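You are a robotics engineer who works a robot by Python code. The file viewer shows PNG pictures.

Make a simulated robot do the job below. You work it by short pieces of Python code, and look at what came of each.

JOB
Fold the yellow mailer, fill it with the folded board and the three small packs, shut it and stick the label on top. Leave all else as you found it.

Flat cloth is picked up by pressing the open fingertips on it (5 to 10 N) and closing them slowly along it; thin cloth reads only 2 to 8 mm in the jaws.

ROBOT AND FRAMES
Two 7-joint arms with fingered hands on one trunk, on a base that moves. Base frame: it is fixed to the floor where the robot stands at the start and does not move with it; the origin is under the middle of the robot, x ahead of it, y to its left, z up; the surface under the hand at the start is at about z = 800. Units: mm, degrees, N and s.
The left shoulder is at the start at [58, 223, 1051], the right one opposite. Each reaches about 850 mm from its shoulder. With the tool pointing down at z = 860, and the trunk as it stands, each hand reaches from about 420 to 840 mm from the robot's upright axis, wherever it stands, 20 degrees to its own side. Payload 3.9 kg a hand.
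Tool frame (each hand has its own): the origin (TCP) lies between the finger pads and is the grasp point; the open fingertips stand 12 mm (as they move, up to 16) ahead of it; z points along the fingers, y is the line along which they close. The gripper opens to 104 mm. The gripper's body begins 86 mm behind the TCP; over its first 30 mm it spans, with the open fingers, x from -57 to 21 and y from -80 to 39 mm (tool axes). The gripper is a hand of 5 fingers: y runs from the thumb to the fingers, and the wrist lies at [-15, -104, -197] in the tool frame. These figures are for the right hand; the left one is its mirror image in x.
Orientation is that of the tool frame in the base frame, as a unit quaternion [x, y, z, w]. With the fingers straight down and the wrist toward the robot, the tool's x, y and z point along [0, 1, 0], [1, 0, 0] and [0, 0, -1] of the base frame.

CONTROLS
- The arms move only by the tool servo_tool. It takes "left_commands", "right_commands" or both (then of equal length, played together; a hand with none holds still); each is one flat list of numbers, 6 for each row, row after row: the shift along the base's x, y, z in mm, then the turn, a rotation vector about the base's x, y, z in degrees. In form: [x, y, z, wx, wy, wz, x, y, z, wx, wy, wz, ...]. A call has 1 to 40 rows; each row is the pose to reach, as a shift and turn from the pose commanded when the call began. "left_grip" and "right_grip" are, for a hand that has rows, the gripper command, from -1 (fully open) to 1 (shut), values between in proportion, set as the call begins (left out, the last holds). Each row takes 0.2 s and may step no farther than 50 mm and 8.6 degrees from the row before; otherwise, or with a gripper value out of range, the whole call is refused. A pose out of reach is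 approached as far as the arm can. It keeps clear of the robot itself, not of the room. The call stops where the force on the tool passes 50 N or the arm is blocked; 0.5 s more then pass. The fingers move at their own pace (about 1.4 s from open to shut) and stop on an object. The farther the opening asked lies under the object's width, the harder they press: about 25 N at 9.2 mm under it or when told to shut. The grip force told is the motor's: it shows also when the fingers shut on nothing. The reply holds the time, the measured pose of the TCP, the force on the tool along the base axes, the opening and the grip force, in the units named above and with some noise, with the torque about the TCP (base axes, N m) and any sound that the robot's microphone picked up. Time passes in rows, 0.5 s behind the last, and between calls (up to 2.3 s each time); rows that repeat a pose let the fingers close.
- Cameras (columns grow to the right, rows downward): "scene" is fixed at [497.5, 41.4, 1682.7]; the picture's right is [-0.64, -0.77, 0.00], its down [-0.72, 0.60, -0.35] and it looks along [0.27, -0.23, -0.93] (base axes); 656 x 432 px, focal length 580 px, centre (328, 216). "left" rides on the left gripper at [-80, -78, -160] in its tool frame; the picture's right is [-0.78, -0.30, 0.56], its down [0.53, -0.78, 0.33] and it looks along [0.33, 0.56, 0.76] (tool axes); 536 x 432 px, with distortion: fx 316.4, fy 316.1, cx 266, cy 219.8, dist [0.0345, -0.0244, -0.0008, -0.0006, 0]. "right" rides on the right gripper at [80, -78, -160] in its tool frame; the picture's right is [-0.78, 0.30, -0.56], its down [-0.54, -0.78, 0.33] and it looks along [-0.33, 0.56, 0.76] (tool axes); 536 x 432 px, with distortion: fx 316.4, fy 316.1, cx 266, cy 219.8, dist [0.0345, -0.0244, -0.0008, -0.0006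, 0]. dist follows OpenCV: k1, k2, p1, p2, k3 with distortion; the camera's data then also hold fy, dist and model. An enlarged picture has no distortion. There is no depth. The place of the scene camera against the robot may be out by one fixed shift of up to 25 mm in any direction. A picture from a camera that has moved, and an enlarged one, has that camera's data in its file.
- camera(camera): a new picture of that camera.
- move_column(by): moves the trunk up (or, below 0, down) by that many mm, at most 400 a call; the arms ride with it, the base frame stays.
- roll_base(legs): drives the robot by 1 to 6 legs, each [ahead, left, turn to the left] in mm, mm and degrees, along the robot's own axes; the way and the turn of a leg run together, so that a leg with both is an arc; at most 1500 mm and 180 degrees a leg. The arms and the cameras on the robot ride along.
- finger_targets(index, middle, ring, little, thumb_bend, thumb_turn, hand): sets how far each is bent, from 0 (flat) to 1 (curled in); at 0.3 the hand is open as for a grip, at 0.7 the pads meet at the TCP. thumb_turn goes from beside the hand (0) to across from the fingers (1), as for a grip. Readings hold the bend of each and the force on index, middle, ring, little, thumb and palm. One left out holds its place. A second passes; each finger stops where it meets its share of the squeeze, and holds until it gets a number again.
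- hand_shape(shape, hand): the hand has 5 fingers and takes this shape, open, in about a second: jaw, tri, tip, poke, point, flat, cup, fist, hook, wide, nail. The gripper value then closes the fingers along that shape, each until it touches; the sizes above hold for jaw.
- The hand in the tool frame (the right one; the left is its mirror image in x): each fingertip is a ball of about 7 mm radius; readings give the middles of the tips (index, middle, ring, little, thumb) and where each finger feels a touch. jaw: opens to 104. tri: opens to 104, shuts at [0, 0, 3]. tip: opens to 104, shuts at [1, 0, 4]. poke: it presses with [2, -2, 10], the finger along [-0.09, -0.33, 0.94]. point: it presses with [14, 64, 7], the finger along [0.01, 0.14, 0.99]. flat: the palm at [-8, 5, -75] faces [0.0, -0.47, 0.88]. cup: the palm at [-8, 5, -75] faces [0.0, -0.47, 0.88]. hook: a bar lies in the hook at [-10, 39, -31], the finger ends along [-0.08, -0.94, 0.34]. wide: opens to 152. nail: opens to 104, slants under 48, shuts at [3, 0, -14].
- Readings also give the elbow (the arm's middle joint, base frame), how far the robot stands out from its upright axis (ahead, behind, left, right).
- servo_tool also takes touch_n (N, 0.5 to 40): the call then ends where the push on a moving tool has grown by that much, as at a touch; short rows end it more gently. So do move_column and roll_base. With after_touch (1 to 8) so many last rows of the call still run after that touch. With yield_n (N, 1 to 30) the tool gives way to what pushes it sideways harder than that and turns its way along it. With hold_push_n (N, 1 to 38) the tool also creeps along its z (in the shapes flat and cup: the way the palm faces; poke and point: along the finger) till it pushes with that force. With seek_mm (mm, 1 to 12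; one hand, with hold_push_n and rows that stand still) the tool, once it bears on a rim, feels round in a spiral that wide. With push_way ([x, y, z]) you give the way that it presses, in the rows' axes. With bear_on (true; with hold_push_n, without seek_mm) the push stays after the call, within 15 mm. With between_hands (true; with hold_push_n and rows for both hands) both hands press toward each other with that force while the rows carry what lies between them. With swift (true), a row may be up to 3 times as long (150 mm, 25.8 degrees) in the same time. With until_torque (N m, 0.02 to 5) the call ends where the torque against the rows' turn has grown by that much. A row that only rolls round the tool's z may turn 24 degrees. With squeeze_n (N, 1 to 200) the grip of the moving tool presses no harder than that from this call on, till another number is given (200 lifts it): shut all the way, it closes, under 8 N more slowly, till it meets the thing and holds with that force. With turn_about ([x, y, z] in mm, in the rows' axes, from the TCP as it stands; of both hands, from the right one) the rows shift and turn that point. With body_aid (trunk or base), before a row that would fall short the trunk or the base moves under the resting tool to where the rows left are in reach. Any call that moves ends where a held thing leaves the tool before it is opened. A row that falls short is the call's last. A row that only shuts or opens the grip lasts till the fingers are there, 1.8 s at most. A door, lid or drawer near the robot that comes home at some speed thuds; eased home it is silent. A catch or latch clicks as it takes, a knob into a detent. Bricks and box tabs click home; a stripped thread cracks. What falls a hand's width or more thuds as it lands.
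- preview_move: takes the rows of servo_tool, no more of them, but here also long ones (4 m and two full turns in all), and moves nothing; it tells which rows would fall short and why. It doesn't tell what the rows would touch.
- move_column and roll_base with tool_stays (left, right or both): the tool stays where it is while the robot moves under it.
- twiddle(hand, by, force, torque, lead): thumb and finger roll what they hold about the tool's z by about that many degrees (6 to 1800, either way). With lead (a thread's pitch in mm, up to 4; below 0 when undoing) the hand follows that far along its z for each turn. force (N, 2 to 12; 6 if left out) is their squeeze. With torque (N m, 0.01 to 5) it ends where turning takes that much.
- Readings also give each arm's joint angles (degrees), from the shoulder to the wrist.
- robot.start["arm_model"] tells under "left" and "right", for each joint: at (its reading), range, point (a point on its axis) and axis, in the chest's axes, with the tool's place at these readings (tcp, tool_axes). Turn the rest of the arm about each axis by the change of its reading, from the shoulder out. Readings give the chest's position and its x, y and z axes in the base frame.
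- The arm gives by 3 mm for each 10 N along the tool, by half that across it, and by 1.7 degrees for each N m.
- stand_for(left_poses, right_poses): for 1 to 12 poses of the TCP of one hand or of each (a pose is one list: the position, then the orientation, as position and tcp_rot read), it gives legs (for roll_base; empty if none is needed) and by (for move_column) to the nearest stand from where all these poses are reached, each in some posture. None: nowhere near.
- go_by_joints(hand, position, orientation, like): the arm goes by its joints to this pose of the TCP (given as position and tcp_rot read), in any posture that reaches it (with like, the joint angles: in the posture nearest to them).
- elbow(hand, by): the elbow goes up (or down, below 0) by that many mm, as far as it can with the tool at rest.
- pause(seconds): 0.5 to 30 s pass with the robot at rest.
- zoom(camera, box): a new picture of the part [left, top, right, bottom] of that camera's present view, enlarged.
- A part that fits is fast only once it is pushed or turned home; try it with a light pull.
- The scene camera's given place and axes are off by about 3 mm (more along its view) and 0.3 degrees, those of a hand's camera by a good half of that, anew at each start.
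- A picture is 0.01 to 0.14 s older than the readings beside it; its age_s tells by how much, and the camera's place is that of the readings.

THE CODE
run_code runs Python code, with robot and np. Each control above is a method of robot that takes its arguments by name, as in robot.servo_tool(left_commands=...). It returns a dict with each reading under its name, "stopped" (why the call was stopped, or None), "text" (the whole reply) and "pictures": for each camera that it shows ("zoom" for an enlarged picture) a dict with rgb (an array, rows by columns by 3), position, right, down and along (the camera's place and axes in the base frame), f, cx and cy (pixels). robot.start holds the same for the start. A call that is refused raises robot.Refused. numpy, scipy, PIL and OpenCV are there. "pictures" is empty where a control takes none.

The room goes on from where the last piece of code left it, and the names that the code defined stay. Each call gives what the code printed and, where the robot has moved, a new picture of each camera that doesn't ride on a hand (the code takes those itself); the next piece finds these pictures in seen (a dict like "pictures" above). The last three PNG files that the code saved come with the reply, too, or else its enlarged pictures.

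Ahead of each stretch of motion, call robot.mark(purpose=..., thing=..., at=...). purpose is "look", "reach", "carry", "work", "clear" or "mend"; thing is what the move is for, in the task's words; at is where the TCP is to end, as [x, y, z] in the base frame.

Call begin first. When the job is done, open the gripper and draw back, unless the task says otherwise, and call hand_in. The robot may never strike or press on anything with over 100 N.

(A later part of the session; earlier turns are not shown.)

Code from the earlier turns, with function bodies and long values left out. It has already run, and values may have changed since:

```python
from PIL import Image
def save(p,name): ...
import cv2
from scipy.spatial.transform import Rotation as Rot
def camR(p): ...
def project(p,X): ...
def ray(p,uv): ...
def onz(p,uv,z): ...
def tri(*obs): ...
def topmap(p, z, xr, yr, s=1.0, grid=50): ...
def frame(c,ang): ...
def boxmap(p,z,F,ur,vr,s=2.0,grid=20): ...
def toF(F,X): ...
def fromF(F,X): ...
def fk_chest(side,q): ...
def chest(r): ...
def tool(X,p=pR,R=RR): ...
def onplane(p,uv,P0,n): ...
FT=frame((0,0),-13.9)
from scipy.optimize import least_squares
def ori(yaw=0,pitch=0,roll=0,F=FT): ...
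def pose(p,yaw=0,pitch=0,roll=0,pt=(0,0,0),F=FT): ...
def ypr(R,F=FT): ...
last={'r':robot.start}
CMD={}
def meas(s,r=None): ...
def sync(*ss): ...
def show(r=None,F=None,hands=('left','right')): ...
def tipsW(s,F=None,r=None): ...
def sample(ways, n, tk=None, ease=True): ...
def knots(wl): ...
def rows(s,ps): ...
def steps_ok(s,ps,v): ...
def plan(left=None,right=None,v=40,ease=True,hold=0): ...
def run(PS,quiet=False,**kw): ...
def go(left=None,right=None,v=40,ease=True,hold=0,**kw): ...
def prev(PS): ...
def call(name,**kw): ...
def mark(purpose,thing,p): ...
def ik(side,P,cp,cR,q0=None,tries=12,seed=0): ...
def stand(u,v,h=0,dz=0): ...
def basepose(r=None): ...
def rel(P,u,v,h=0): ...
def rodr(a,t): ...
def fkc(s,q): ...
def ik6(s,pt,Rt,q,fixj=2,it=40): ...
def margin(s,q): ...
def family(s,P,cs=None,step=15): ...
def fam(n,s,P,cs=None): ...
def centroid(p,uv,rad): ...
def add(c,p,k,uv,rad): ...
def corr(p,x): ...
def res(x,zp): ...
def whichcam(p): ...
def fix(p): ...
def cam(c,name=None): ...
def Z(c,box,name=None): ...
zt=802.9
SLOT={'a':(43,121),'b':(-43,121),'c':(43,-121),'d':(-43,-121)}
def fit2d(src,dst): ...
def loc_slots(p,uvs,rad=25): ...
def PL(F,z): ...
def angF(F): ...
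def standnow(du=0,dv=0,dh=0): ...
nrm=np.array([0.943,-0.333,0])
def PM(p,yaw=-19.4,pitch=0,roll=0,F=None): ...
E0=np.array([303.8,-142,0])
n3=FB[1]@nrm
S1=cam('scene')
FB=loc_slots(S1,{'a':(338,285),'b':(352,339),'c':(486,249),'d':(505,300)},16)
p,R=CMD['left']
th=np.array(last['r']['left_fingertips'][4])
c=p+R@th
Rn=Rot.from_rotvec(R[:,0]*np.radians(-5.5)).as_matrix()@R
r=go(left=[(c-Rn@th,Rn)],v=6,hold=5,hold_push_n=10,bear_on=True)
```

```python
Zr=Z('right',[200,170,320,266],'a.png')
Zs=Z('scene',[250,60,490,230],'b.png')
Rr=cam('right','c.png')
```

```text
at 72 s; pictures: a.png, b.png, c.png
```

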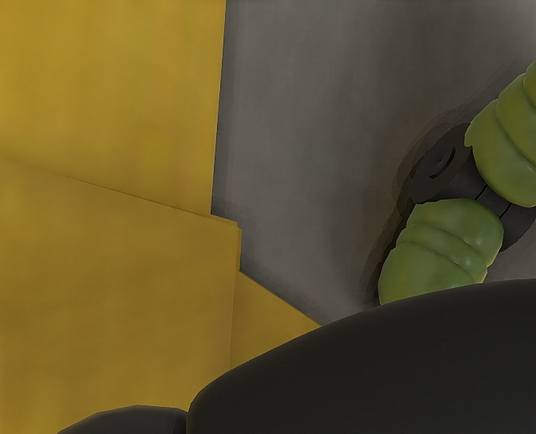

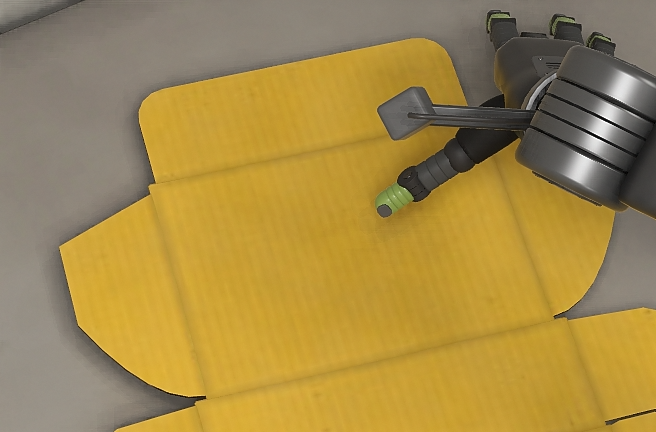

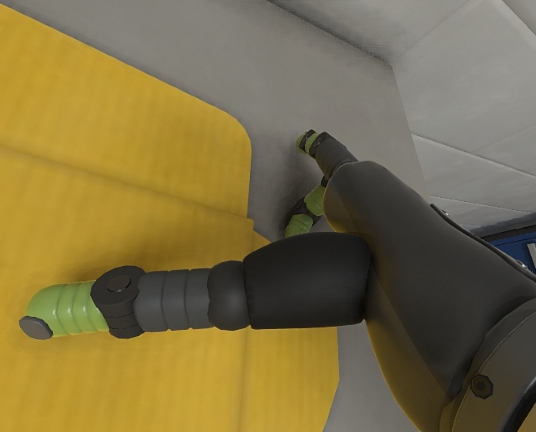

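```python
for z in (803,808,813,818):
    print(z,toF(FB,onz(Zr,(238,224),z)),toF(FB,onz(Zs,(149,185),z)),toF(FB,onz(Zs,(567,319),z)))
Zs2=Z('scene',[385,65,445,110],'a.png');Zr2=Z('right',[190,85,280,160],'b.png')
```

```text
803 [ 321.4 -116.5  803. ] [320.4 116.4 803. ] [ 157.2 -124.8  803. ]
808 [ 319.  -113.7  808. ] [317.6 116.8 808. ] [ 155.3 -123.   808. ]
813 [ 316.7 -110.8  813. ] [314.9 117.2 813. ] [ 153.5 -121.3  813. ]
818 [ 314.3 -108.   818. ] [312.1 117.6 818. ] [ 151.7 -119.5  818. ]
at 75 s; pictures: a.png, b.png
```

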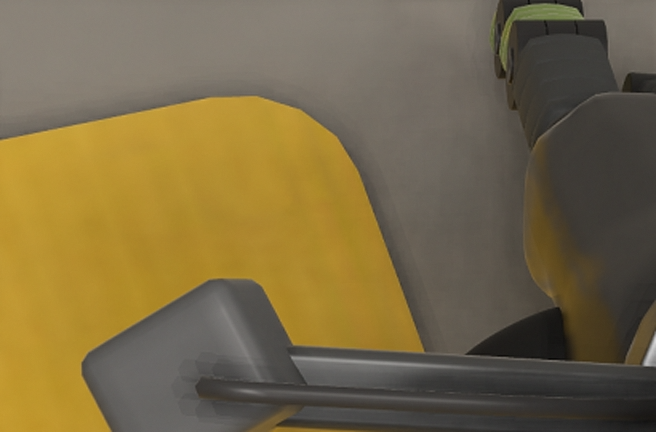

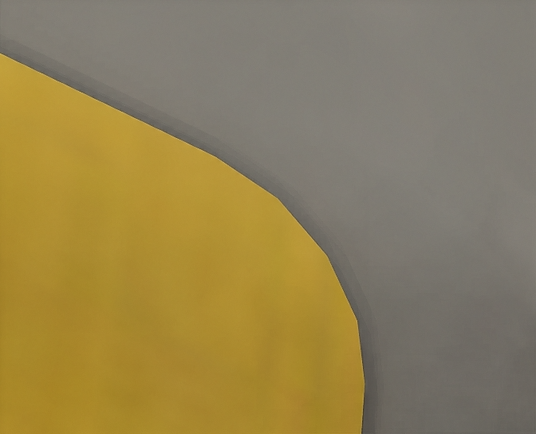

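```python
r=call('pause',seconds=0.5) if False else last['r']
sync('left');p,R=CMD['left'];th=np.array(last['r']['left_fingertips'][4]);c=p+R@th
Rn=Rot.from_rotvec(R[:,0]*np.radians(-6.5)).as_matrix()@R
r=go(left=[(c-Rn@th-[0,0,2],Rn)],v=8,hold=2)
print(tipsW('left',FB))
Zr=Z('right',[200,170,320,266],'a.png')
Zs=Z('scene',[250,60,490,230],'b.png')
```

```text
t 78.0 stopped: None
left [526.4 -42.1 815.5] ypr [-15.9 -11.6   2.6] F [-0.   1.   8.8] w 91.5 tip ff [0.0, 0.1, 0.1, 0.0, 9.0, 0.0] q [63, 11, -67, 115, 19, -89, 50]
  > left_mean force: [-0.05, 1.22, 9.37]
  > left_touch: [-, -, -, -, [4.8, -60.6, 8.1]]
  > right_mean force: [0.02, -0.03, 0.03]
[[ -21.3    6.3  823.9]
 [ -89.1   17.7  861. ]
 [ -94.9   35.3  869.5]
 [ -96.2   45.   875.6]
 [-132.9   12.3  802.5]]
at 79 s; pictures: scene, a.png, b.png
```

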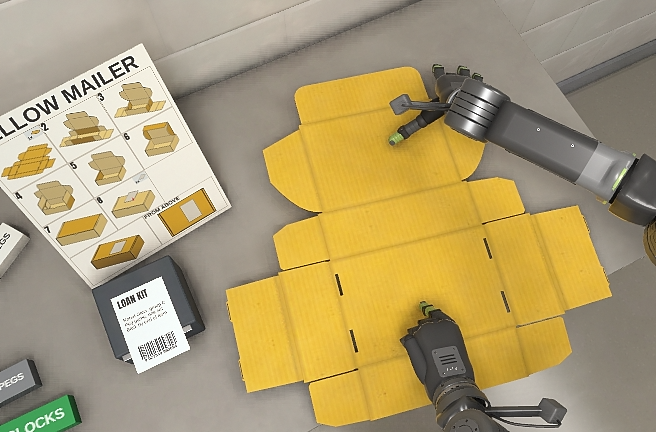

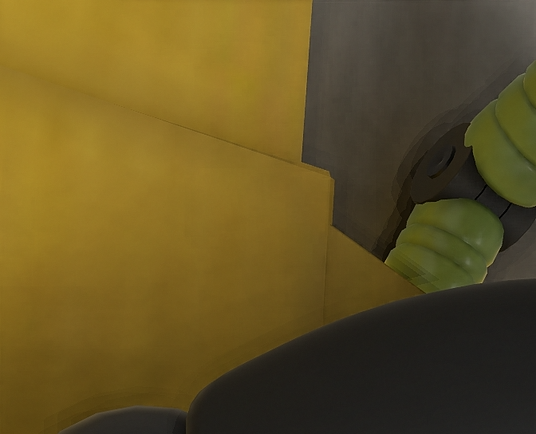

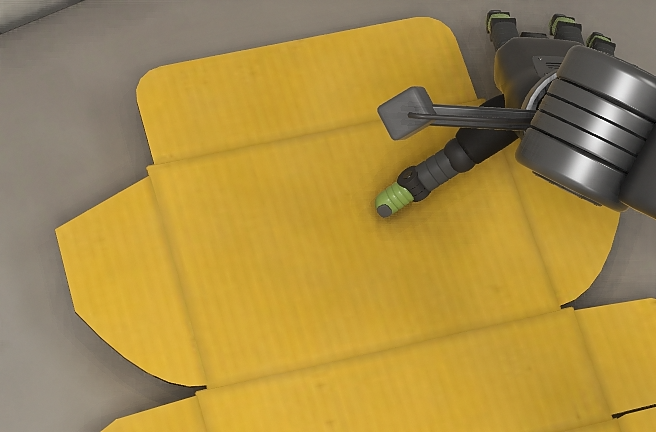

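```python
for z in (813,818,823,828):
    print(z,toF(FB,onz(Zr,(331,174),z)),toF(FB,onz(Zs,(146,166),z)),toF(FB,onz(Zs,(573,308),z)))
print(last['r']['right_finger forces'],tipsW('right',FB))
```

```text
813 [ 328.  -125.4  813. ] [329.4 115.9 813. ] [ 159.9 -127.6  813. ]
818 [ 325.3 -122.1  818. ] [326.6 116.3 818. ] [ 158.  -125.7  818. ]
823 [ 322.6 -118.8  823. ] [323.7 116.7 823. ] [ 156.2 -123.9  823. ]
828 [ 319.8 -115.5  828. ] [320.9 117.1 828. ] [ 154.3 -122.1  828. ]
[0.1, 0.1, 0.0, 0.0, 0.2, 0.0] [[ 381.3 -145.5  821. ]
 [ 317.3 -147.2  808.5]
 [ 367.8 -187.   820.1]
 [ 339.2 -202.7  832.8]
 [ 254.2  -27.   839.7]]
at 79 s; pictures: none, as the robot has not moved
```

```python
ptM=(-10.4,36.8,-10.2)
E1=np.array([299.5,-156,0])
mark('reach','yellow mailer',PM(E1-9*nrm+[0,0,814],pitch=0))
r=go(right=[PM(E1+4*nrm+[0,0,810],pitch=1),PM(E1-9*nrm+[0,0,813],pitch=0)],v=8)
print(tipsW('right',FB)[1])
mark('work','yellow mailer',meas('left'))
ptI=(-0.5,55,3)
PLh=pose((-18,6,809.5),-4,2.5,2.6,pt=ptI,F=FB)
go(left=[PLh],v=12,quiet=True)
r=go(left=[PLh],hold=3,hold_push_n=9,bear_on=True)
show(hands=('right',))
Zr=Z('right',[200,150,340,266],'a.png')
```

```text
t 81.4 stopped: None
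right [ 827.6 -248.7  801.6] ypr [-30.9   0.5   0.5] F [ 0.2 -0.1  0.6] w 159.9 fingers ff [0.0, 0.1, 0.0, 0.0, 0.2, 0.0] q [103, 34, -108, 58, 65, -66, 79]
  > left_touch: [-, -, -, -, [3.4, -61.0, 7.9]]
[ 290.4 -153.2  811.4]
t 84.5 stopped: None
left [531.7 -43.8 810.4] ypr [-15.5   0.8   2.5] F [-1.3 -0.1  9.3] w 104.1 tip ff [7.9, 0.0, 0.0, 0.0, 0.9, 0.0] q [67, 6, -64, 105, 30, -96, 45]
  > left_mean force: [-1.28, 1.26, 6.22]
  > left_touch: [[-0.2, 59.2, 6.5], -, -, -, [-0.2, -60.3, 7.7]]
  > right_mean force: [0.89, -0.35, -0.52]
  > right_touch: [-, [-10.6, 44.9, -20.3], -, -, -]
t 84.5 stopped: None
right [ 827.6 -248.8  801.5] ypr [-30.9   0.5   0.5] F [ 0.6 -0.2  0. ] w 159.9 fingers ff [0.0, 0.5, 0.0, 0.1, 0.1, 0.0] q [103, 34, -108, 58, 65, -66, 79]
  > left_mean force: [-1.28, 1.26, 6.22]
  > left_touch: [[-0.2, 59.2, 6.5], -, -, -, [-0.2, -60.3, 7.7]]
  > right_mean force: [0.89, -0.35, -0.52]
  > right_touch: [-, [-10.6, 44.9, -20.3], -, -, -]
at 85 s; pictures: scene, a.png
```

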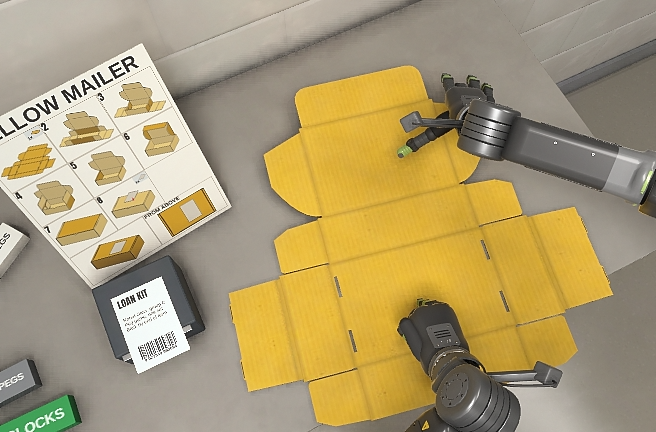

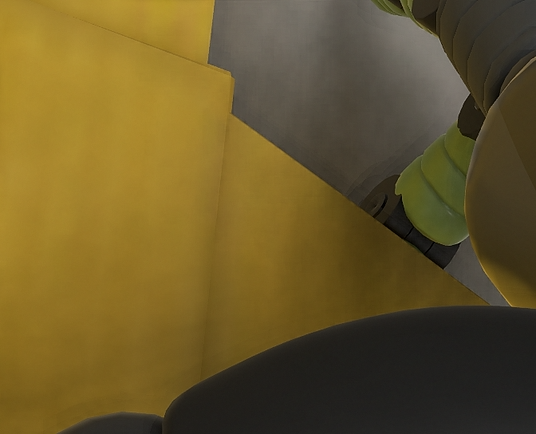

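```python
ZM=801.4
def hingeT(p,axis,deg):
    R=Rot.from_rotvec(np.array(axis,float)*np.radians(deg)).as_matrix();T=np.eye(4);T[:3,:3]=R;p=np.array([p[0],p[1],ZM]);T[:3,3]=p-R@p;return T
def blank(a):
    g=lambda k:a.get(k,0);P={}
    def put(n,T,poly): P[n]=(np.c_[np.array(poly,float),np.full(len(poly),ZM),np.ones(len(poly))]@T.T)[:,:3]
    I=np.eye(4);put('base',I,[(-81,-127),(81,-127),(81,127),(-81,127)])
    for n,sg,h in (('back',1,159.5),('front',-1,158)):
        T=hingeT((81*sg,0),(0,-sg,0),g(n));put(n,T,[(81*sg,-124.5),(h*sg,-124.5),(h*sg,124.5),(81*sg,124.5)])
        for sd,sv in (('L',1),('R',-1)):
            put(n+'ear'+sd,T@hingeT((0,124.5*sv),(sv,0,0),g(n+'ear'+sd)),[(u*sg,v*sv) for u,v in [(84.5,124.5),(156.5,124.5),(153,177),(141,201),(88,201),(84.5,197)]])
        if n=='back':
            Tl=T@hingeT((159.5,0),(0,-1,0),g('lid'));put('lid',Tl,[(159.5,-116.7),(318.5,-116.7),(318.5,116.7),(159.5,116.7)])
            put('tuck',Tl@hingeT((318.5,0),(0,-1,0),g('tuck')),[(318.5,-112),(372,-112),(385,-104),(390,-90),(390,90),(385,104),(372,112),(318.5,112)])
            for sd,sv in (('L',1),('R',-1)):
                put('dust'+sd,Tl@hingeT((0,116.7*sv),(sv,0,0),g('dust'+sd)),[(u,v*sv) for u,v in [(161,116.7),(311.5,116.7),(287,185),(229,185),(196,166),(178,151),(168,139),(163,127)]])
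    for sd,sv in (('L',1),('R',-1)):
        T=hingeT((0,127*sv),(sv,0,0),g('outer'+sd));put('outer'+sd,T,[(-82.5,127*sv),(82.5,127*sv),(82.5,205*sv),(-82.5,205*sv)])
        T=T@hingeT((0,205*sv),(sv,0,0),g('inner'+sd)/2);put('strip'+sd,T,[(-78.5,205*sv),(78.5,205*sv),(78.5,212*sv),(-78.5,212*sv)])
        T=T@hingeT((0,212*sv),(sv,0,0),g('inner'+sd)/2);put('inner'+sd,T,[(-78.5,212*sv),(78.5,212*sv),(75.5,287*sv),(-75.5,287*sv)])
    return P
def polydist(poly,X):
    n=np.cross(poly[1]-poly[0],poly[2]-poly[1]);n/=np.linalg.norm(n);h=(X-poly[0])@n
    ins=np.ones(len(X),bool);dm=np.full(len(X),1e9)
    for a,b in zip(poly,np.roll(poly,-1,0)):
        e=b-a;ins&=(np.cross(e,X-a)@n)>=0;t=np.clip((X-a)@e/(e@e),0,1);dm=np.minimum(dm,np.linalg.norm(X-a-np.outer(t,e),axis=1))
    return np.where(ins,np.abs(h),dm)-1.2
MCP=np.array([(8,20,-66),(-11,22,-68),(-29,20,-66),(-47,12,-70.)]);FL=[(41,26,19),(48,29,20),(43,27,19),(34,21,17)]
def finger_pts(m,tip,L):
    d=tip-m;D=np.hypot(d[1],d[2]);best=None
    for b in np.radians(np.arange(0,115,1.)):
        ang=np.array([0,b,1.6*b]);v=np.c_[np.cos(ang),np.sin(ang)]*np.array(L)[:,None];e=np.linalg.norm(v.sum(0))
        if best is None or abs(e-D)<best[0]: best=(abs(e-D),v)
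    v=best[1];s_=v.sum(0);a=np.arctan2(d[2],d[1])-np.arctan2(s_[1],s_[0]);c=np.cumsum(v@np.array([[np.cos(a),np.sin(a)],[-np.sin(a),np.cos(a)]]),0)
    fr=np.cumsum(L)/sum(L);return [m]+[m+np.array([d[0]*f,*cc]) for f,cc in zip(fr[:2],c[:2])]+[tip]
def handmodel(side,tips=None):
    tips=np.array(tips if tips is not None else last['r'][side+'_fingertips'],float).copy()
    if side=='left': tips[:,0]*=-1
    S=[]
    def cap(n,a,b,ra,rb):
        a=np.array(a,float);b=np.array(b,float);k=max(2,int(np.linalg.norm(b-a)/5)+1)
        for t in np.linspace(0,1,k): S.append((n,a+(b-a)*t,ra+(rb-ra)*t))
    for i,n in enumerate(('index','middle','ring','little')):
        p=finger_pts(MCP[i],tips[i],FL[i]);cap(n+'1',p[0],p[1],10,10);cap(n+'2',p[1],p[2],10,9);cap(n+'3',p[2],p[3],8.5,7)
        cap('palm',MCP[i]+[0,-6,-4],(3-12*i,-48,-112),14,20)
    tb=np.array((12,-28,-88.));tm=tb+(tips[4]-tb)*0.45;cap('thenar',tb,tm,18,14);cap('thumb',tm,tips[4],11,7)
    cap('wrist',(-15,-55,-132),(-15,-104,-197),34,40);cap('wristjoint',(-15,-104,-197),(-15,-106,-200),58,58)
    cap('cam',(85,-87,-171),(86,-88,-173),22,22);cap('stalk',(-15,-72,-152),(86,-88,-173),9,9)
    N=np.array([s[0] for s in S]);X=np.array([s[1] for s in S]);r=np.array([s[2] for s in S])
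    if side=='left': X[:,0]*=-1
    return N,X,r
def clear(H,P,panels,F=None,lim=6,skip=()):
    N,X,r=H;W=toF(F or FB,X@P[1].T+P[0]);out={}
    for pn,poly in panels.items():
        d=polydist(poly,W)-r
        for n in set(N[d<lim]):
            if n not in skip: out[n+'-'+pn]=int(round(d[N==n].min()))
    T=toF(FT,X@P[1].T+P[0]);du=np.maximum(497.5-T[:,0],0);dz=np.maximum(np.maximum(T[:,2]-800,774-T[:,2]),0);d=np.hypot(du,dz)-r
    for n in set(N[d<lim]):
        if n not in skip: out[n+'-table']=int(round(d[N==n].min()))
    return dict(sorted(out.items()))
def hh(HL,PL_,HR,PR_):
    A=HL[1]@PL_[1].T+PL_[0];B=HR[1]@PR_[1].T+PR_[0];D=np.linalg.norm(A[:,None]-B[None],axis=2)-HL[2][:,None]-HR[2][None]
    i,j=np.unravel_index(D.argmin(),D.shape);return int(D.min()),str(HL[0][i]),str(HR[0][j])
def overlay(p,panels=None,hands=(),F=None,name='o.png',scale=1):
    im=np.ascontiguousarray(np.asarray(p['rgb']).astype(np.uint8))
    if scale!=1: im=cv2.resize(im,None,fx=scale,fy=scale,interpolation=cv2.INTER_CUBIC)
    for poly in (panels or {}).values():
        pts=np.concatenate([np.linspace(a,b,8) for a,b in zip(poly,np.roll(poly,-1,0))]);uv=project(p,fromF(F or FB,pts))
        if (uv>-5000).all(): cv2.polylines(im,[np.round(((uv+.5)*scale-.5)*16).astype(np.int32)],True,(255,0,0),1,cv2.LINE_AA,4)
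    for H,P in hands:
        W=H[1]@P[1].T+P[0];uv=project(p,W);dep=(W-p['position'])@p['along']
        for q,d,r in list(zip(uv,dep,H[2]))[::2]:
            if d>20: cv2.circle(im,(int(q[0]*scale),int(q[1]*scale)),int(p['f']*r/d*scale),(0,255,255),1)
    Image.fromarray(im).save(name)
HR=handmodel('right');HL=handmodel('left')
S1=cam('scene');FB=loc_slots(S1,{'a':(338,285),'b':(352,339),'c':(486,249),'d':(505,300)},16)
overlay(S1,blank({'back':4}),[(HR,meas('right')),(HL,meas('left'))],scale=2)
def arcM(th,rho,v,yaw,pitch,roll=0):
    t=np.radians(th);return PM((81+rho*np.cos(t)+8.2*np.sin(t),v,ZM+rho*np.sin(t)-8.2*np.cos(t)),yaw,pitch,roll)
ARC=[(10,208,-154,-19,-1),(25,206,-156,-14,-4),(45,203,-157,-7,-8),(65,200,-158,0,-10),(85,199,-158,12,-10),(100,199,-158,26,-6),(115,199,-158,40,0),(125,199,-158,45,5)]
for a in ARC:
    P=arcM(*a);print(a[0],clear(HR,P,blank({'back':a[0]})),clear(HL,meas('left'),{k:v for k,v in blank({'back':a[0]}).items() if k in('back','lid','tuck')}),hh(HL,meas('left'),HR,P));fam('  ','right',P)
```

```text
centre T [601.  -68.1] angle to table -11.39 err [0.1 0.2 0.1 0.2]
10 {'middle2-dustR': 1, 'middle3-dustR': -3} {'index3-table': 1} (192, 'index1', 'wristjoint')
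   right q3 ok: [-135, -120, -105, -90, -75, -60, -45, -30, -15, 0] best (42, [103, 35, -105, 61, 61, -69, 79], [478, -375, 1062])
25 {'middle2-dustR': 2, 'middle3-dustR': -1} {'index3-table': 1} (208, 'index2', 'thumb')
   right q3 ok: [-135, -120, -105, -90, -75, -60, -45, -30, -15, 0] best (42, [109, 41, -105, 72, 59, -72, 78], [463, -406, 1087])
45 {'middle2-dustR': 4, 'middle3-dustR': 0} {'index3-table': 1} (179, 'index1', 'thumb')
   right q3 ok: [-135, -120, -105, -90, -75, -60, -45, -30, -15, 0] best (40, [116, 49, -105, 89, 57, -75, 78], [437, -447, 1112])
65 {'index1-dustR': 5, 'index2-dustR': 6, 'middle3-dustR': 0} {'index3-table': 1} (158, 'wristjoint', 'cam')
   right q3 ok: [-135, -120, -105, -90, -75, -60, -45, -30, -15, 0] best (37, [123, 56, -105, 105, 59, -78, 77], [406, -482, 1126])
85 {'middle3-dustR': 0} {'index3-table': 1} (125, 'cam', 'thumb')
   right q3 ok: [-135, -120, -105, -90, -75, -60, -45, -30] best (25, [143, 63, -120, 119, 66, -71, 73], [358, -517, 1156])
100 {'middle3-dustR': 0} {'index3-table': 1} (74, 'cam', 'thumb')
   right q3 ok: [-135, -120, -105, -90, -75, -60, -45, -30, -15] best (19, [148, 70, -120, 125, 77, -68, 56], [327, -544, 1138])
115 {'middle3-dustR': 0} {'index3-table': 1} (58, 'cam', 'thumb')
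   right q3 ok: [-135, -120, -105, -90, -75, -60, -45, -30, -15] best (16, [151, 75, -120, 128, 89, -68, 39], [310, -558, 1122])
125 {'middle3-dustR': 0} {'index3-table': 1} (58, 'cam', 'thumb')
   right q3 ok: [-135, -120, -105, -90, -75, -60, -45, -30, -15] best (14, [151, 75, -120, 130, 94, -71, 35], [309, -559, 1122])
at 85 s; pictures: o.png
```

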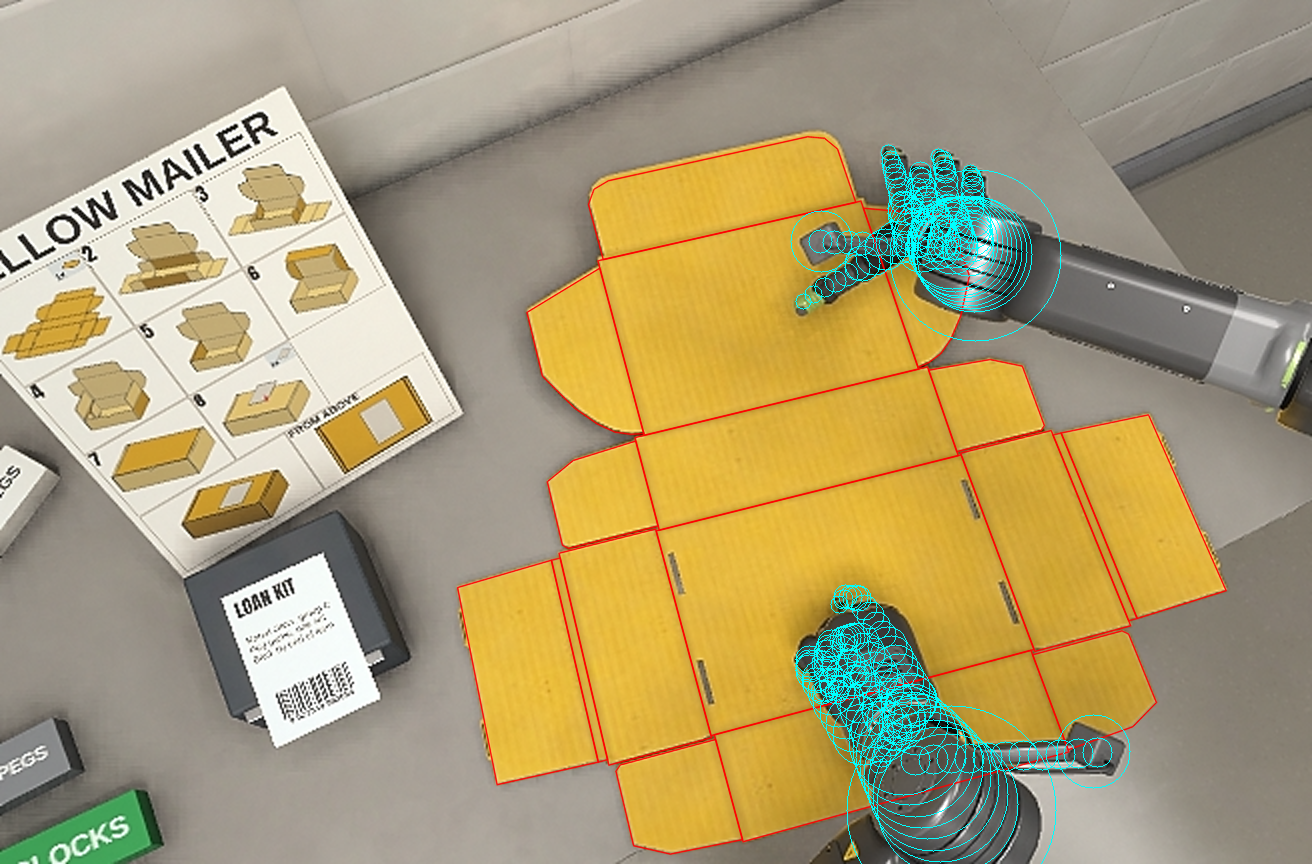

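```python
mark('work','yellow mailer',arcM(*ARC[4]))
PS=plan(right=[arcM(*a) for a in ARC[:5]],v=22,hold=2);prev(PS)
r=run(PS);print(r['right_ft_torque'])
S1=cam('scene');overlay(S1,blank({'back':85}),scale=2)
cam('right','a.png');Lc=cam('left','b.png')
```

```text
19 rows: every row is in reach
right fingertips at the last pose, as now bent (base frame): [[656.0, -390.0, 1023.0], [596.0, -400.0, 999.0], [647.0, -434.0, 1022.0], [618.0, -451.0, 1030.0], [517.0, -286.0, 1009.0]]
t 88.5 stopped: None
right [ 641.4 -233.8  982.5] ypr [ 0.7 -9.9  0.2] F [ 0.7 -0.4  0.5] w 159.9 fingers ff [0.1, 1.3, 0.0, 0.0, 0.0, 0.0] q [129, 65, -104, 119, 64, -77, 70]
  > left_mean force: [-1.25, 0.88, 9.59]
  > left_touch: [[-1.0, 59.8, 6.7], -, -, -, [-2.8, -59.1, 9.1]]
  > right_mean force: [1.25, -0.43, -0.74]
  > right_touch: [-, [-9.4, 33.0, -11.1], -, -, -]
[-0.02, 0.04, 0.03]
at 91 s; pictures: scene, o.png, a.png, b.png
```

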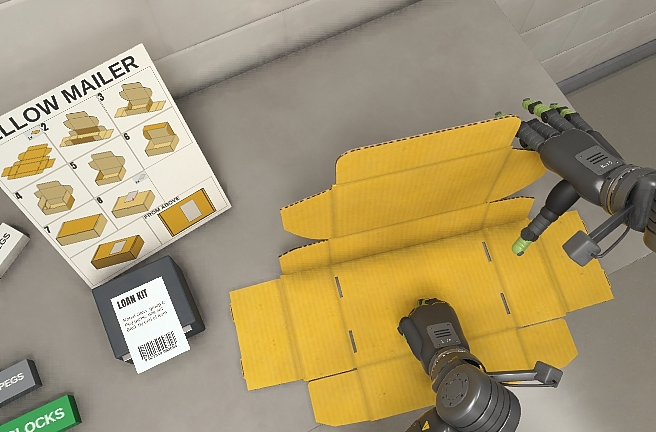

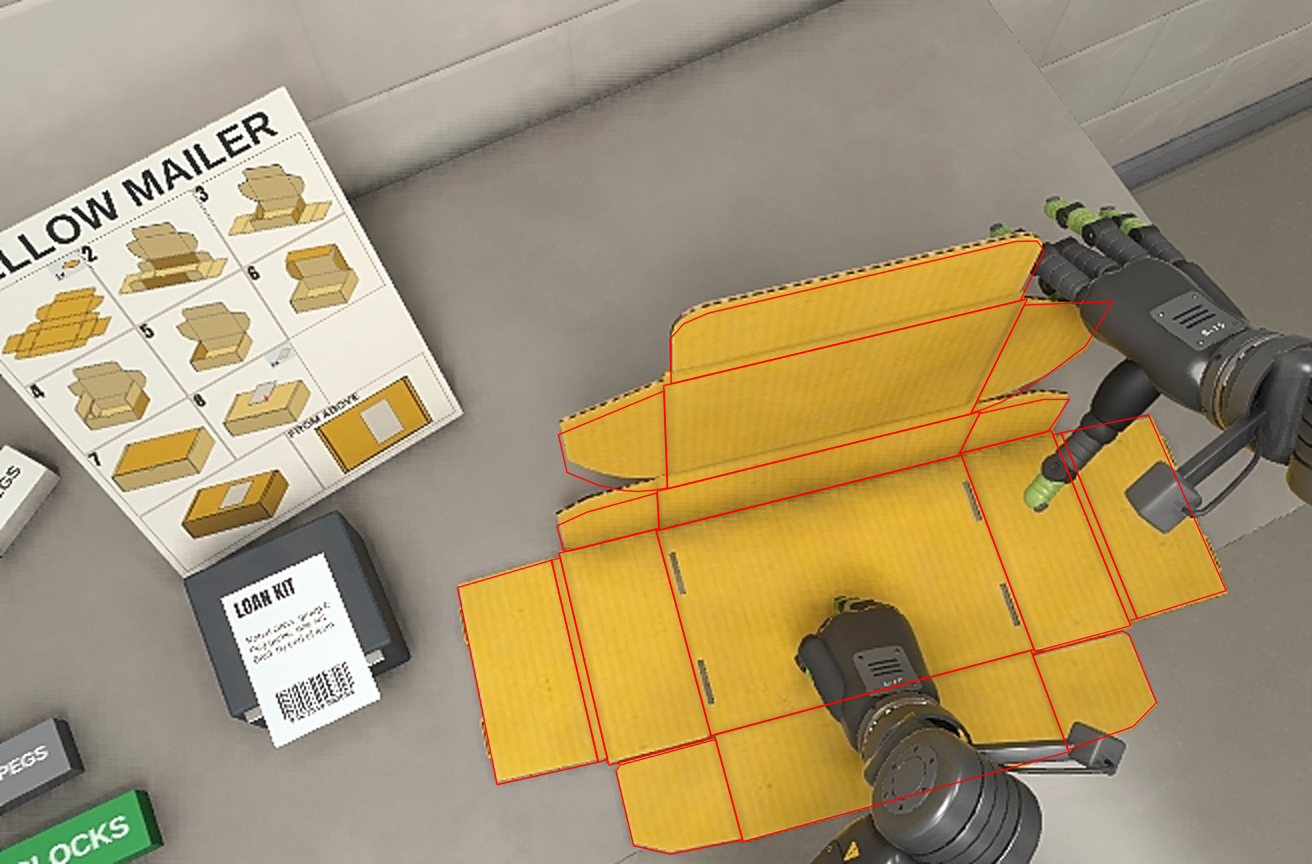

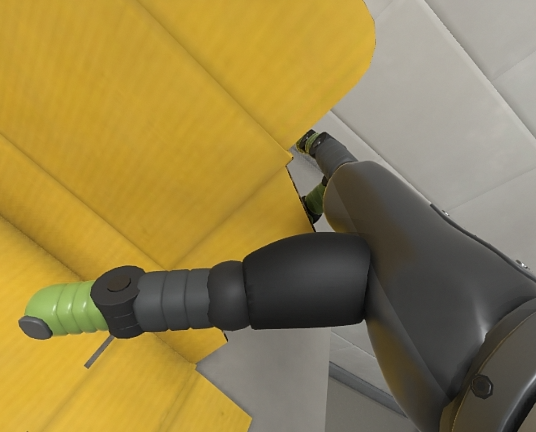

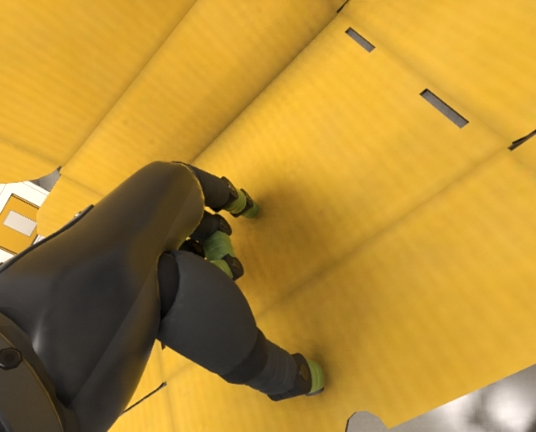

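```python
def fitang(obs,a0,free,F=None,fitF=False):
    F=F or FB
    def mk(x):
        a=dict(a0);a.update(dict(zip(free,x)));Ff=frame(F[0]+np.array([x[-3],x[-2],0]),angF(F)+x[-1]) if fitF else F;return a,Ff
    def f(x):
        a,Ff=mk(x);B=blank(a);o=[]
        for p,(pn,i),uv in obs:
            oo,d=ray(p,uv);o+=list(np.cross(fromF(Ff,B[pn][i])-oo,d))
        return o
    s_=least_squares(f,[a0.get(k,0) for k in free]+([0,0,0] if fitF else []));a,Ff=mk(s_.x)
    print({k:round(float(a[k]),1) for k in free},'err',np.linalg.norm(s_.fun.reshape(-1,3),axis=1))
    return (a,Ff) if fitF else a
Zs=Z('scene',[265,140,385,290],'a.png');Zs2=Z('scene',[440,100,570,250],'b.png')
```

```text
at 93 s; pictures: a.png, b.png
```

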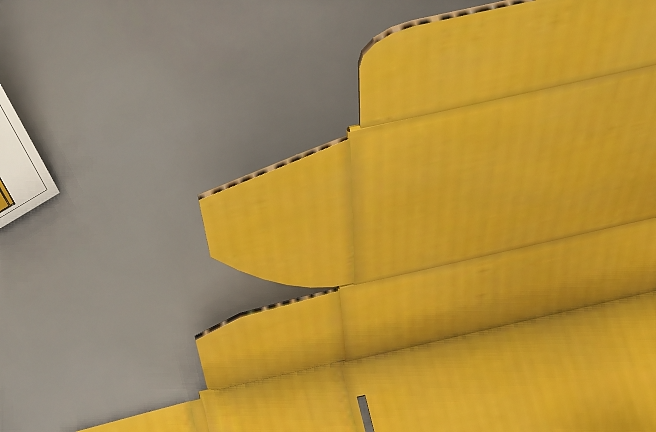

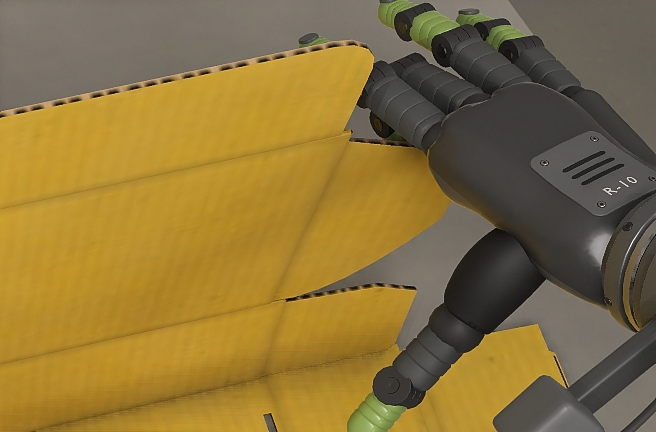

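```python
a=fitang([(Zs,('backearL',3),(195,337)),(Zs2,('backearR',3),(416,289)),(Zs,('lid',2),(348,128)),(Zs2,('lid',1),(350,131)),(Zs,('dustL',2),(198,197))],{'back':80,'lid':5},['back','lid'])
```

```text
{'back': 82.1, 'lid': 1.1} err [5.7 5.4 3.6 3.8 4.9]
at 93 s; pictures: none, as the robot has not moved
```

```python
overlay(Zs,blank(a),name='a.png',scale=1.5);overlay(Zs2,blank(a),name='b.png',scale=1.5)
Rc=cam('right');Lc=cam('left')
overlay(Rc,blank(a),name='c1.png',scale=1.5);overlay(Lc,blank(a),name='c2.png',scale=1.5)
Image.fromarray(np.hstack([np.array(Image.open('c1.png')),np.array(Image.open('c2.png'))])).save('c.png')
import os
for n in 'abc': Image.open(n+'.png').save(n+'_.png')
```

```text
at 96 s; pictures: a_.png, b_.png, c_.png
```

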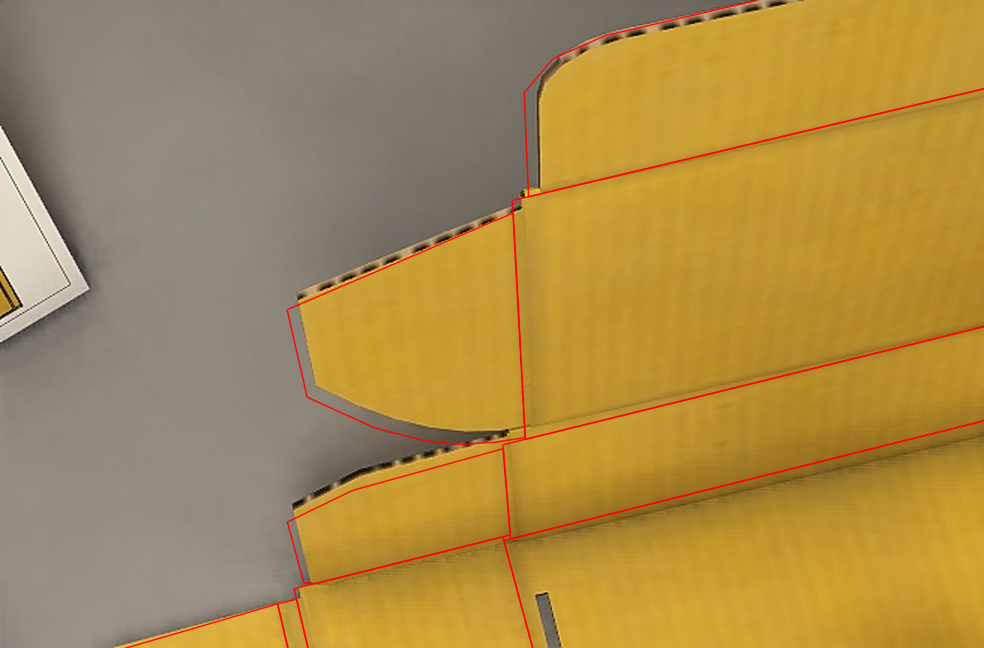

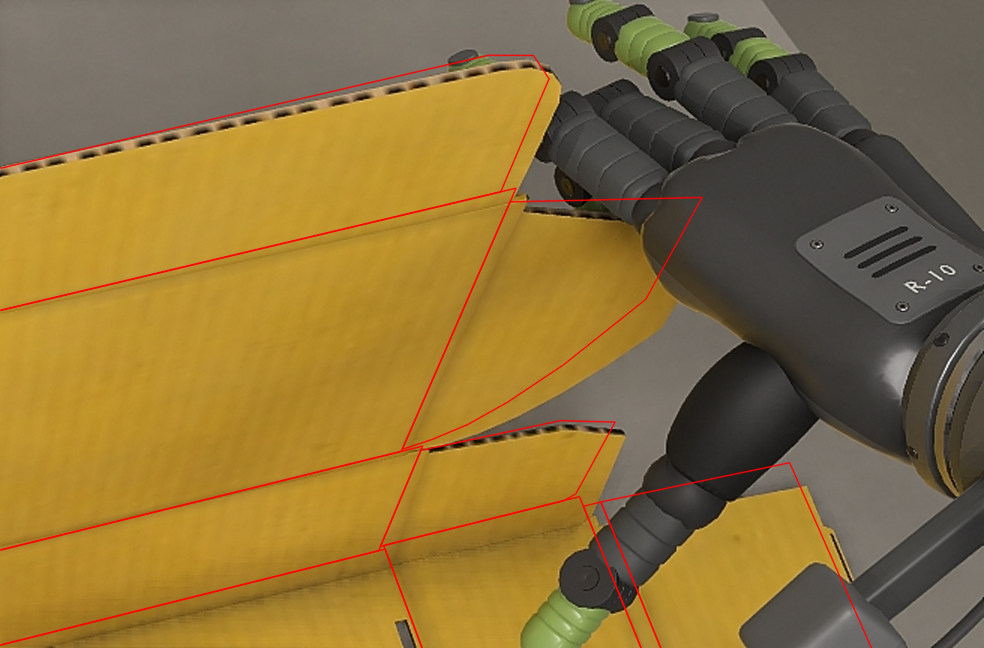

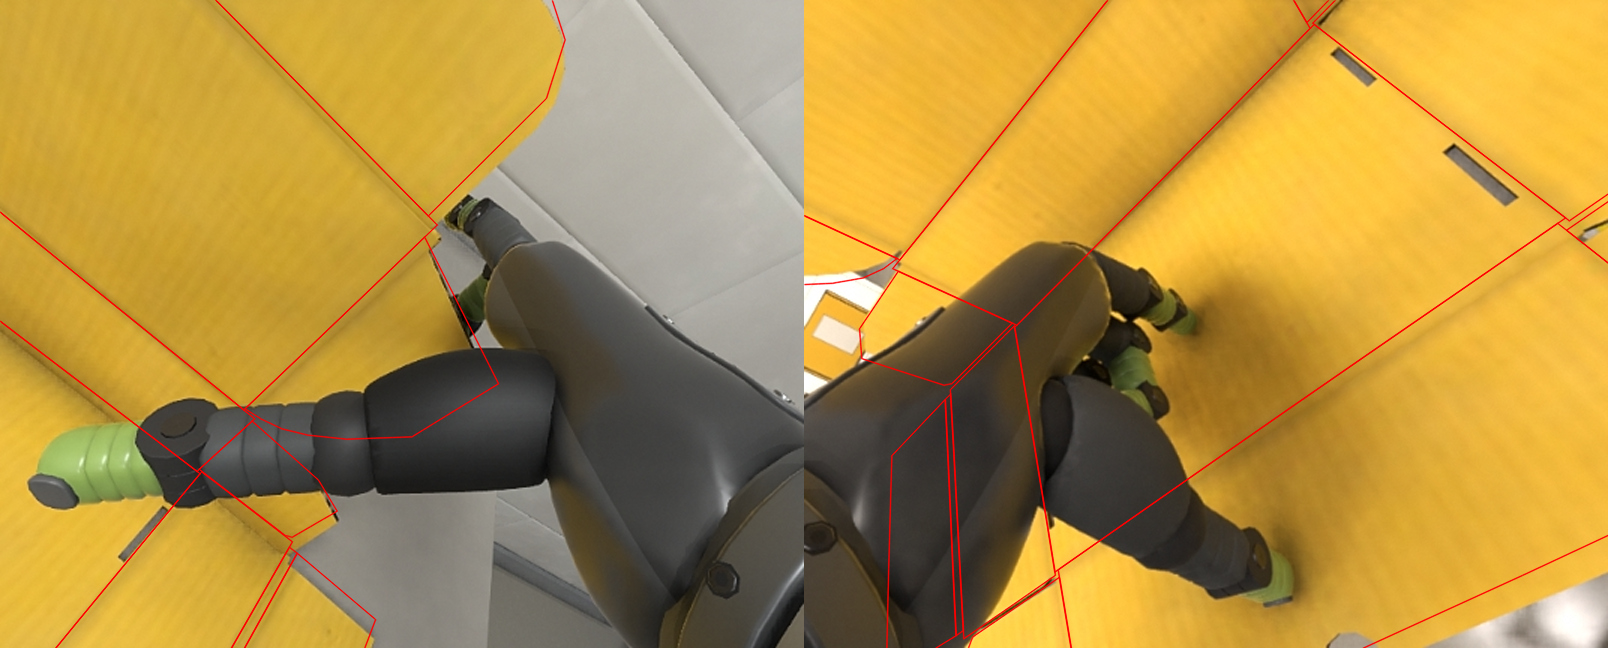

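```python
def reloc(p=None,ks='abcd',rad=14,F=None):
    p=p or cam('scene');F=F or FB
    return loc_slots(p,{k:project(p,fromF(F,(*SLOT[k],zt))) for k in ks},rad)
FB=reloc()
mark('work','yellow mailer',arcM(107,199,-158,32,-3))
PS=plan(right=[arcM(96,199,-158,22,-7),arcM(107,199,-158,32,-3)],v=14,hold=1)
r=run(PS)
r=go(right=[arcM(92,199,-158,20,-8),arcM(72,199,-160,12,-10)],v=16)
S1=cam('scene');FB=reloc(S1)
Zs=Z('scene',[265,120,385,290],'a.png');Zs2=Z('scene',[440,100,570,250],'b.png')
```

```text
centre T [597.2 -67.4] angle to table -12.43 err [0.2 0.1 0.5 0.7]
t 100.4 stopped: None
right [ 556.7 -231.1  981.4] ypr [19.5 -2.5  0.3] F [0.1 0.6 0.4] w 159.9 fingers ff [0.0, 0.9, 0.1, 0.0, 0.1, 0.1] q [131, 74, -99, 128, 80, -75, 50]
  > left_touch: [[-3.4, 57.7, 8.5], -, -, -, -]
  > right_touch: [-, [-7.2, 34.6, -3.4], -, -, -]
t 103.3 stopped: None
right [ 675.8 -246.5  971.3] ypr [-0.3 -9.5  0.3] F [ 0.2 -0.4  0.1] w 159.9 fingers ff [0.0, 0.4, 0.0, 0.0, 0.0, 0.0] q [127, 64, -105, 112, 63, -73, 66]
  > left_touch: [[-3.2, 58.2, 9.3], -, -, -, -]
  > right_touch: [-, [-9.8, 31.9, -12.7], -, -, -]
centre T [596.7 -67.3] angle to table -12.58 err [0.2 0.2 0.2 0.3]
at 105 s; pictures: scene, a.png, b.png
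```

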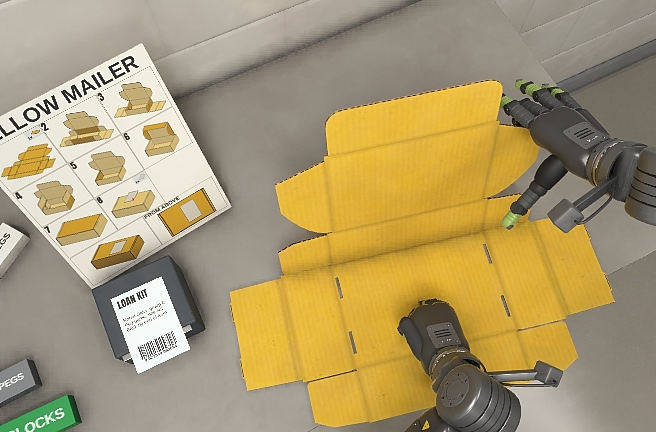

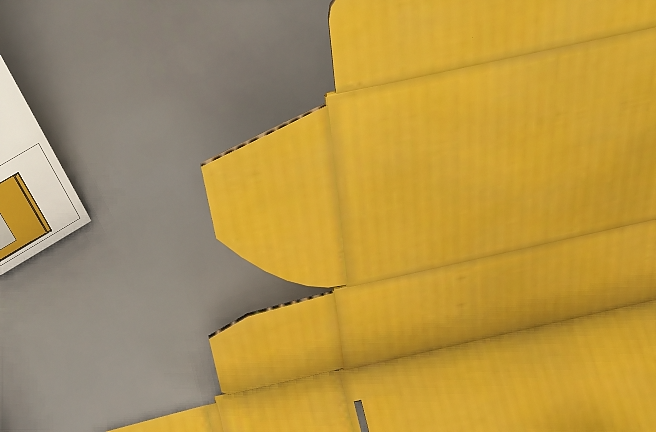

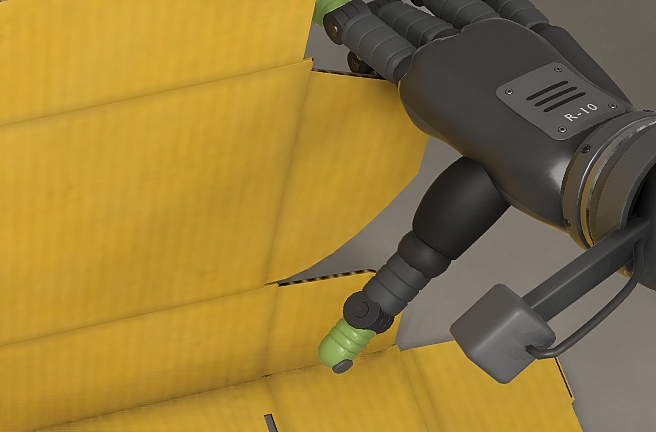

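```python
a=fitang([(Zs,('backearL',3),(209,336)),(Zs,('lid',2),(327,94)),(Zs2,('lid',1),(312,60)),(Zs,('dustL',2),(201,165)),(Zs,('back',2),(333,289))],{'back':70,'lid':2},['back','lid'])
tipsL=np.array(last['r']['left_fingertips']);print(tipsL,tipsW('left',FB)[0])
tl=tipsL.copy();tl[4]=(-70,-10,-55);HL2=handmodel('left',tl)
cI=tipsW('left',FB)[0]
for pit in (-15,-22):
    PLl=pose(cI,-4,pit,2.6,pt=tipsL[0],F=FB);fam('L','left',PLl)
    for th in (140,148,154): print(pit,th,clear(HL2,PLl,blank({'back':th}),lim=12,skip=('index3',)))
for th in (125,135,148):
  for yaw,pit,ro in ((45,5,0),(60,0,0),(75,0,0),(75,-10,0),(90,-10,0),(60,10,0)):
    P=arcM(th,199,-158,yaw,pit,ro);f=family('right',P,step=30)
    print(th,(yaw,pit,ro),max(f)[:2] if f else None,clear(HR,P,blank({'back':th}),skip=('middle3',)),hh(HL2,PLl,HR,P))
```

```text
{'back': 69.0, 'lid': 3.5} err [1.6 1.9 0.7 2.  1. ]
[[  0.   52.8   3.7]
 [  8.5  -2.6 -46.6]
 [ 26.   -7.8 -55.6]
 [ 35.9  -8.5 -61.5]
 [ -0.4 -60.1   1.3]] [-14.2   5.1 809.2]
L left q3 ok: [-135, -120, -105, -90, -75, -60, -45] best (30, [99, 14, -105, 114, 28, -69, 88], [358, 297, 1036])
-15 140 {}
-15 148 {'cam-tuck': 9, 'index1-lid': 4, 'index2-lid': 4, 'little1-lid': 9, 'middle1-lid': 6, 'palm-lid': 3, 'ring1-lid': 7, 'wrist-lid': 0, 'wrist-tuck': -16, 'wristjoint-tuck': -23}
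-15 154 {'cam-tuck': -20, 'index1-lid': -9, 'index2-lid': -9, 'little1-lid': -8, 'middle1-lid': -11, 'palm-lid': -14, 'palm-tuck': -10, 'ring1-lid': -9, 'stalk-tuck': -9, 'thenar-lid': 0, 'wrist-lid': -14, 'wrist-tuck': -36, 'wristjoint-tuck': -26}
L left q3 ok: [-135, -120, -105, -90, -75, -60, -45] best (27, [108, 9, -120, 117, 18, -66, 108], [365, 273, 1087])
-22 140 {'middle1-base': 11, 'middle2-base': 7, 'middle2-front': 9, 'middle2-table': 9, 'middle3-base': 7, 'middle3-front': 9, 'middle3-table': 10, 'ring1-base': 8, 'ring1-table': 11, 'ring2-base': 8, 'ring2-front': 12, 'ring2-table': 11}
-22 148 {'index1-lid': 8, 'index2-lid': 8, 'middle1-base': 11, 'middle2-base': 7, 'middle2-front': 9, 'middle2-table': 9, 'middle3-base': 7, 'middle3-front': 9, 'middle3-table': 10, 'ring1-base': 8, 'ring1-table': 11, 'ring2-base': 8, 'ring2-front': 12, 'ring2-table': 11, 'wristjoint-tuck': 1}
-22 154 {'cam-tuck': 4, 'index1-lid': -5, 'index2-lid': -5, 'little1-lid': 2, 'middle1-base': 11, 'middle1-lid': -2, 'middle2-base': 7, 'middle2-front': 9, 'middle2-table': 9, 'middle3-base': 7, 'middle3-front': 9, 'middle3-table': 10, 'palm-lid': -4, 'palm-tuck': 8, 'ring1-base': 8, 'ring1-lid': 0, 'ring1-table': 11, 'ring2-base': 8, 'ring2-front': 12, 'ring2-table': 11, 'wrist-lid': -2, 'wrist-tuck': -20, 'wristjoint-tuck': -22}
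125 (45, 5, 0) (12, [138, 76, -105, 132, 92, -75, 38]) {} (106, 'cam', 'thumb')
125 (60, 0, 0) (14, [137, 83, -105, 130, 98, -68, 16]) {} (129, 'cam', 'thumb')
125 (75, 0, 0) (21, [135, 83, -105, 123, 109, -67, -7]) {'index2-dustR': 4, 'index2-lid': 4, 'index3-dustR': 5, 'index3-lid': 3} (138, 'palm', 'index3')
125 (75, -10, 0) (18, [132, 90, -105, 126, 110, -58, -13]) {} (148, 'palm', 'index3')
125 (90, -10, 0) (27, [129, 86, -105, 117, 125, -62, -36]) {'index2-dustR': 1, 'index2-lid': -1, 'index2-tuck': 2, 'index3-dustR': -1, 'index3-lid': -4, 'index3-tuck': -2, 'middle2-dustR': 4} (147, 'palm', 'index3')
125 (60, 10, 0) (20, [138, 75, -105, 124, 102, -76, 17]) {} (135, 'cam', 'thumb')
135 (45, 5, 0) (5, [164, 75, -135, 139, 91, -67, 43]) {} (83, 'cam', 'thumb')
135 (60, 0, 0) (7, [163, 84, -135, 137, 95, -64, 20]) {} (110, 'cam', 'thumb')
135 (75, 0, 0) (14, [133, 86, -105, 130, 106, -65, -4]) {'index3-lid': 6} (116, 'palm', 'index3')
135 (75, -10, 0) (11, [129, 94, -105, 133, 106, -56, -10]) {} (126, 'palm', 'index3')
135 (90, -10, 0) (21, [37, 90, -15, 123, 122, -60, -34]) {'index2-lid': 5, 'index3-dustR': 5, 'index3-lid': 2, 'index3-tuck': 3, 'middle2-dustR': 6} (122, 'cam', 'index3')
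135 (60, 10, 0) (13, [136, 77, -105, 131, 100, -75, 21]) {} (112, 'palm', 'index3')
148 (45, 5, 0) (-2, [159, 77, -135, 146, 83, -67, 51]) {} (63, 'cam', 'thumb')
148 (60, 0, 0) (0, [159, 89, -135, 144, 87, -63, 25]) {} (86, 'thumb', 'index3')
148 (75, 0, 0) (6, [158, 90, -135, 138, 100, -62, 0]) {} (82, 'thenar', 'index3')
148 (75, -10, 0) (4, [156, 101, -135, 140, 97, -58, -7]) {} (92, 'thenar', 'index3')
148 (90, -10, 0) (13, [121, 94, -105, 131, 117, -55, -33]) {} (84, 'cam', 'index3')
148 (60, 10, 0) (5, [159, 77, -135, 139, 96, -66, 26]) {} (76, 'thumb', 'index3')
at 105 s; pictures: none, as the robot has not moved
```

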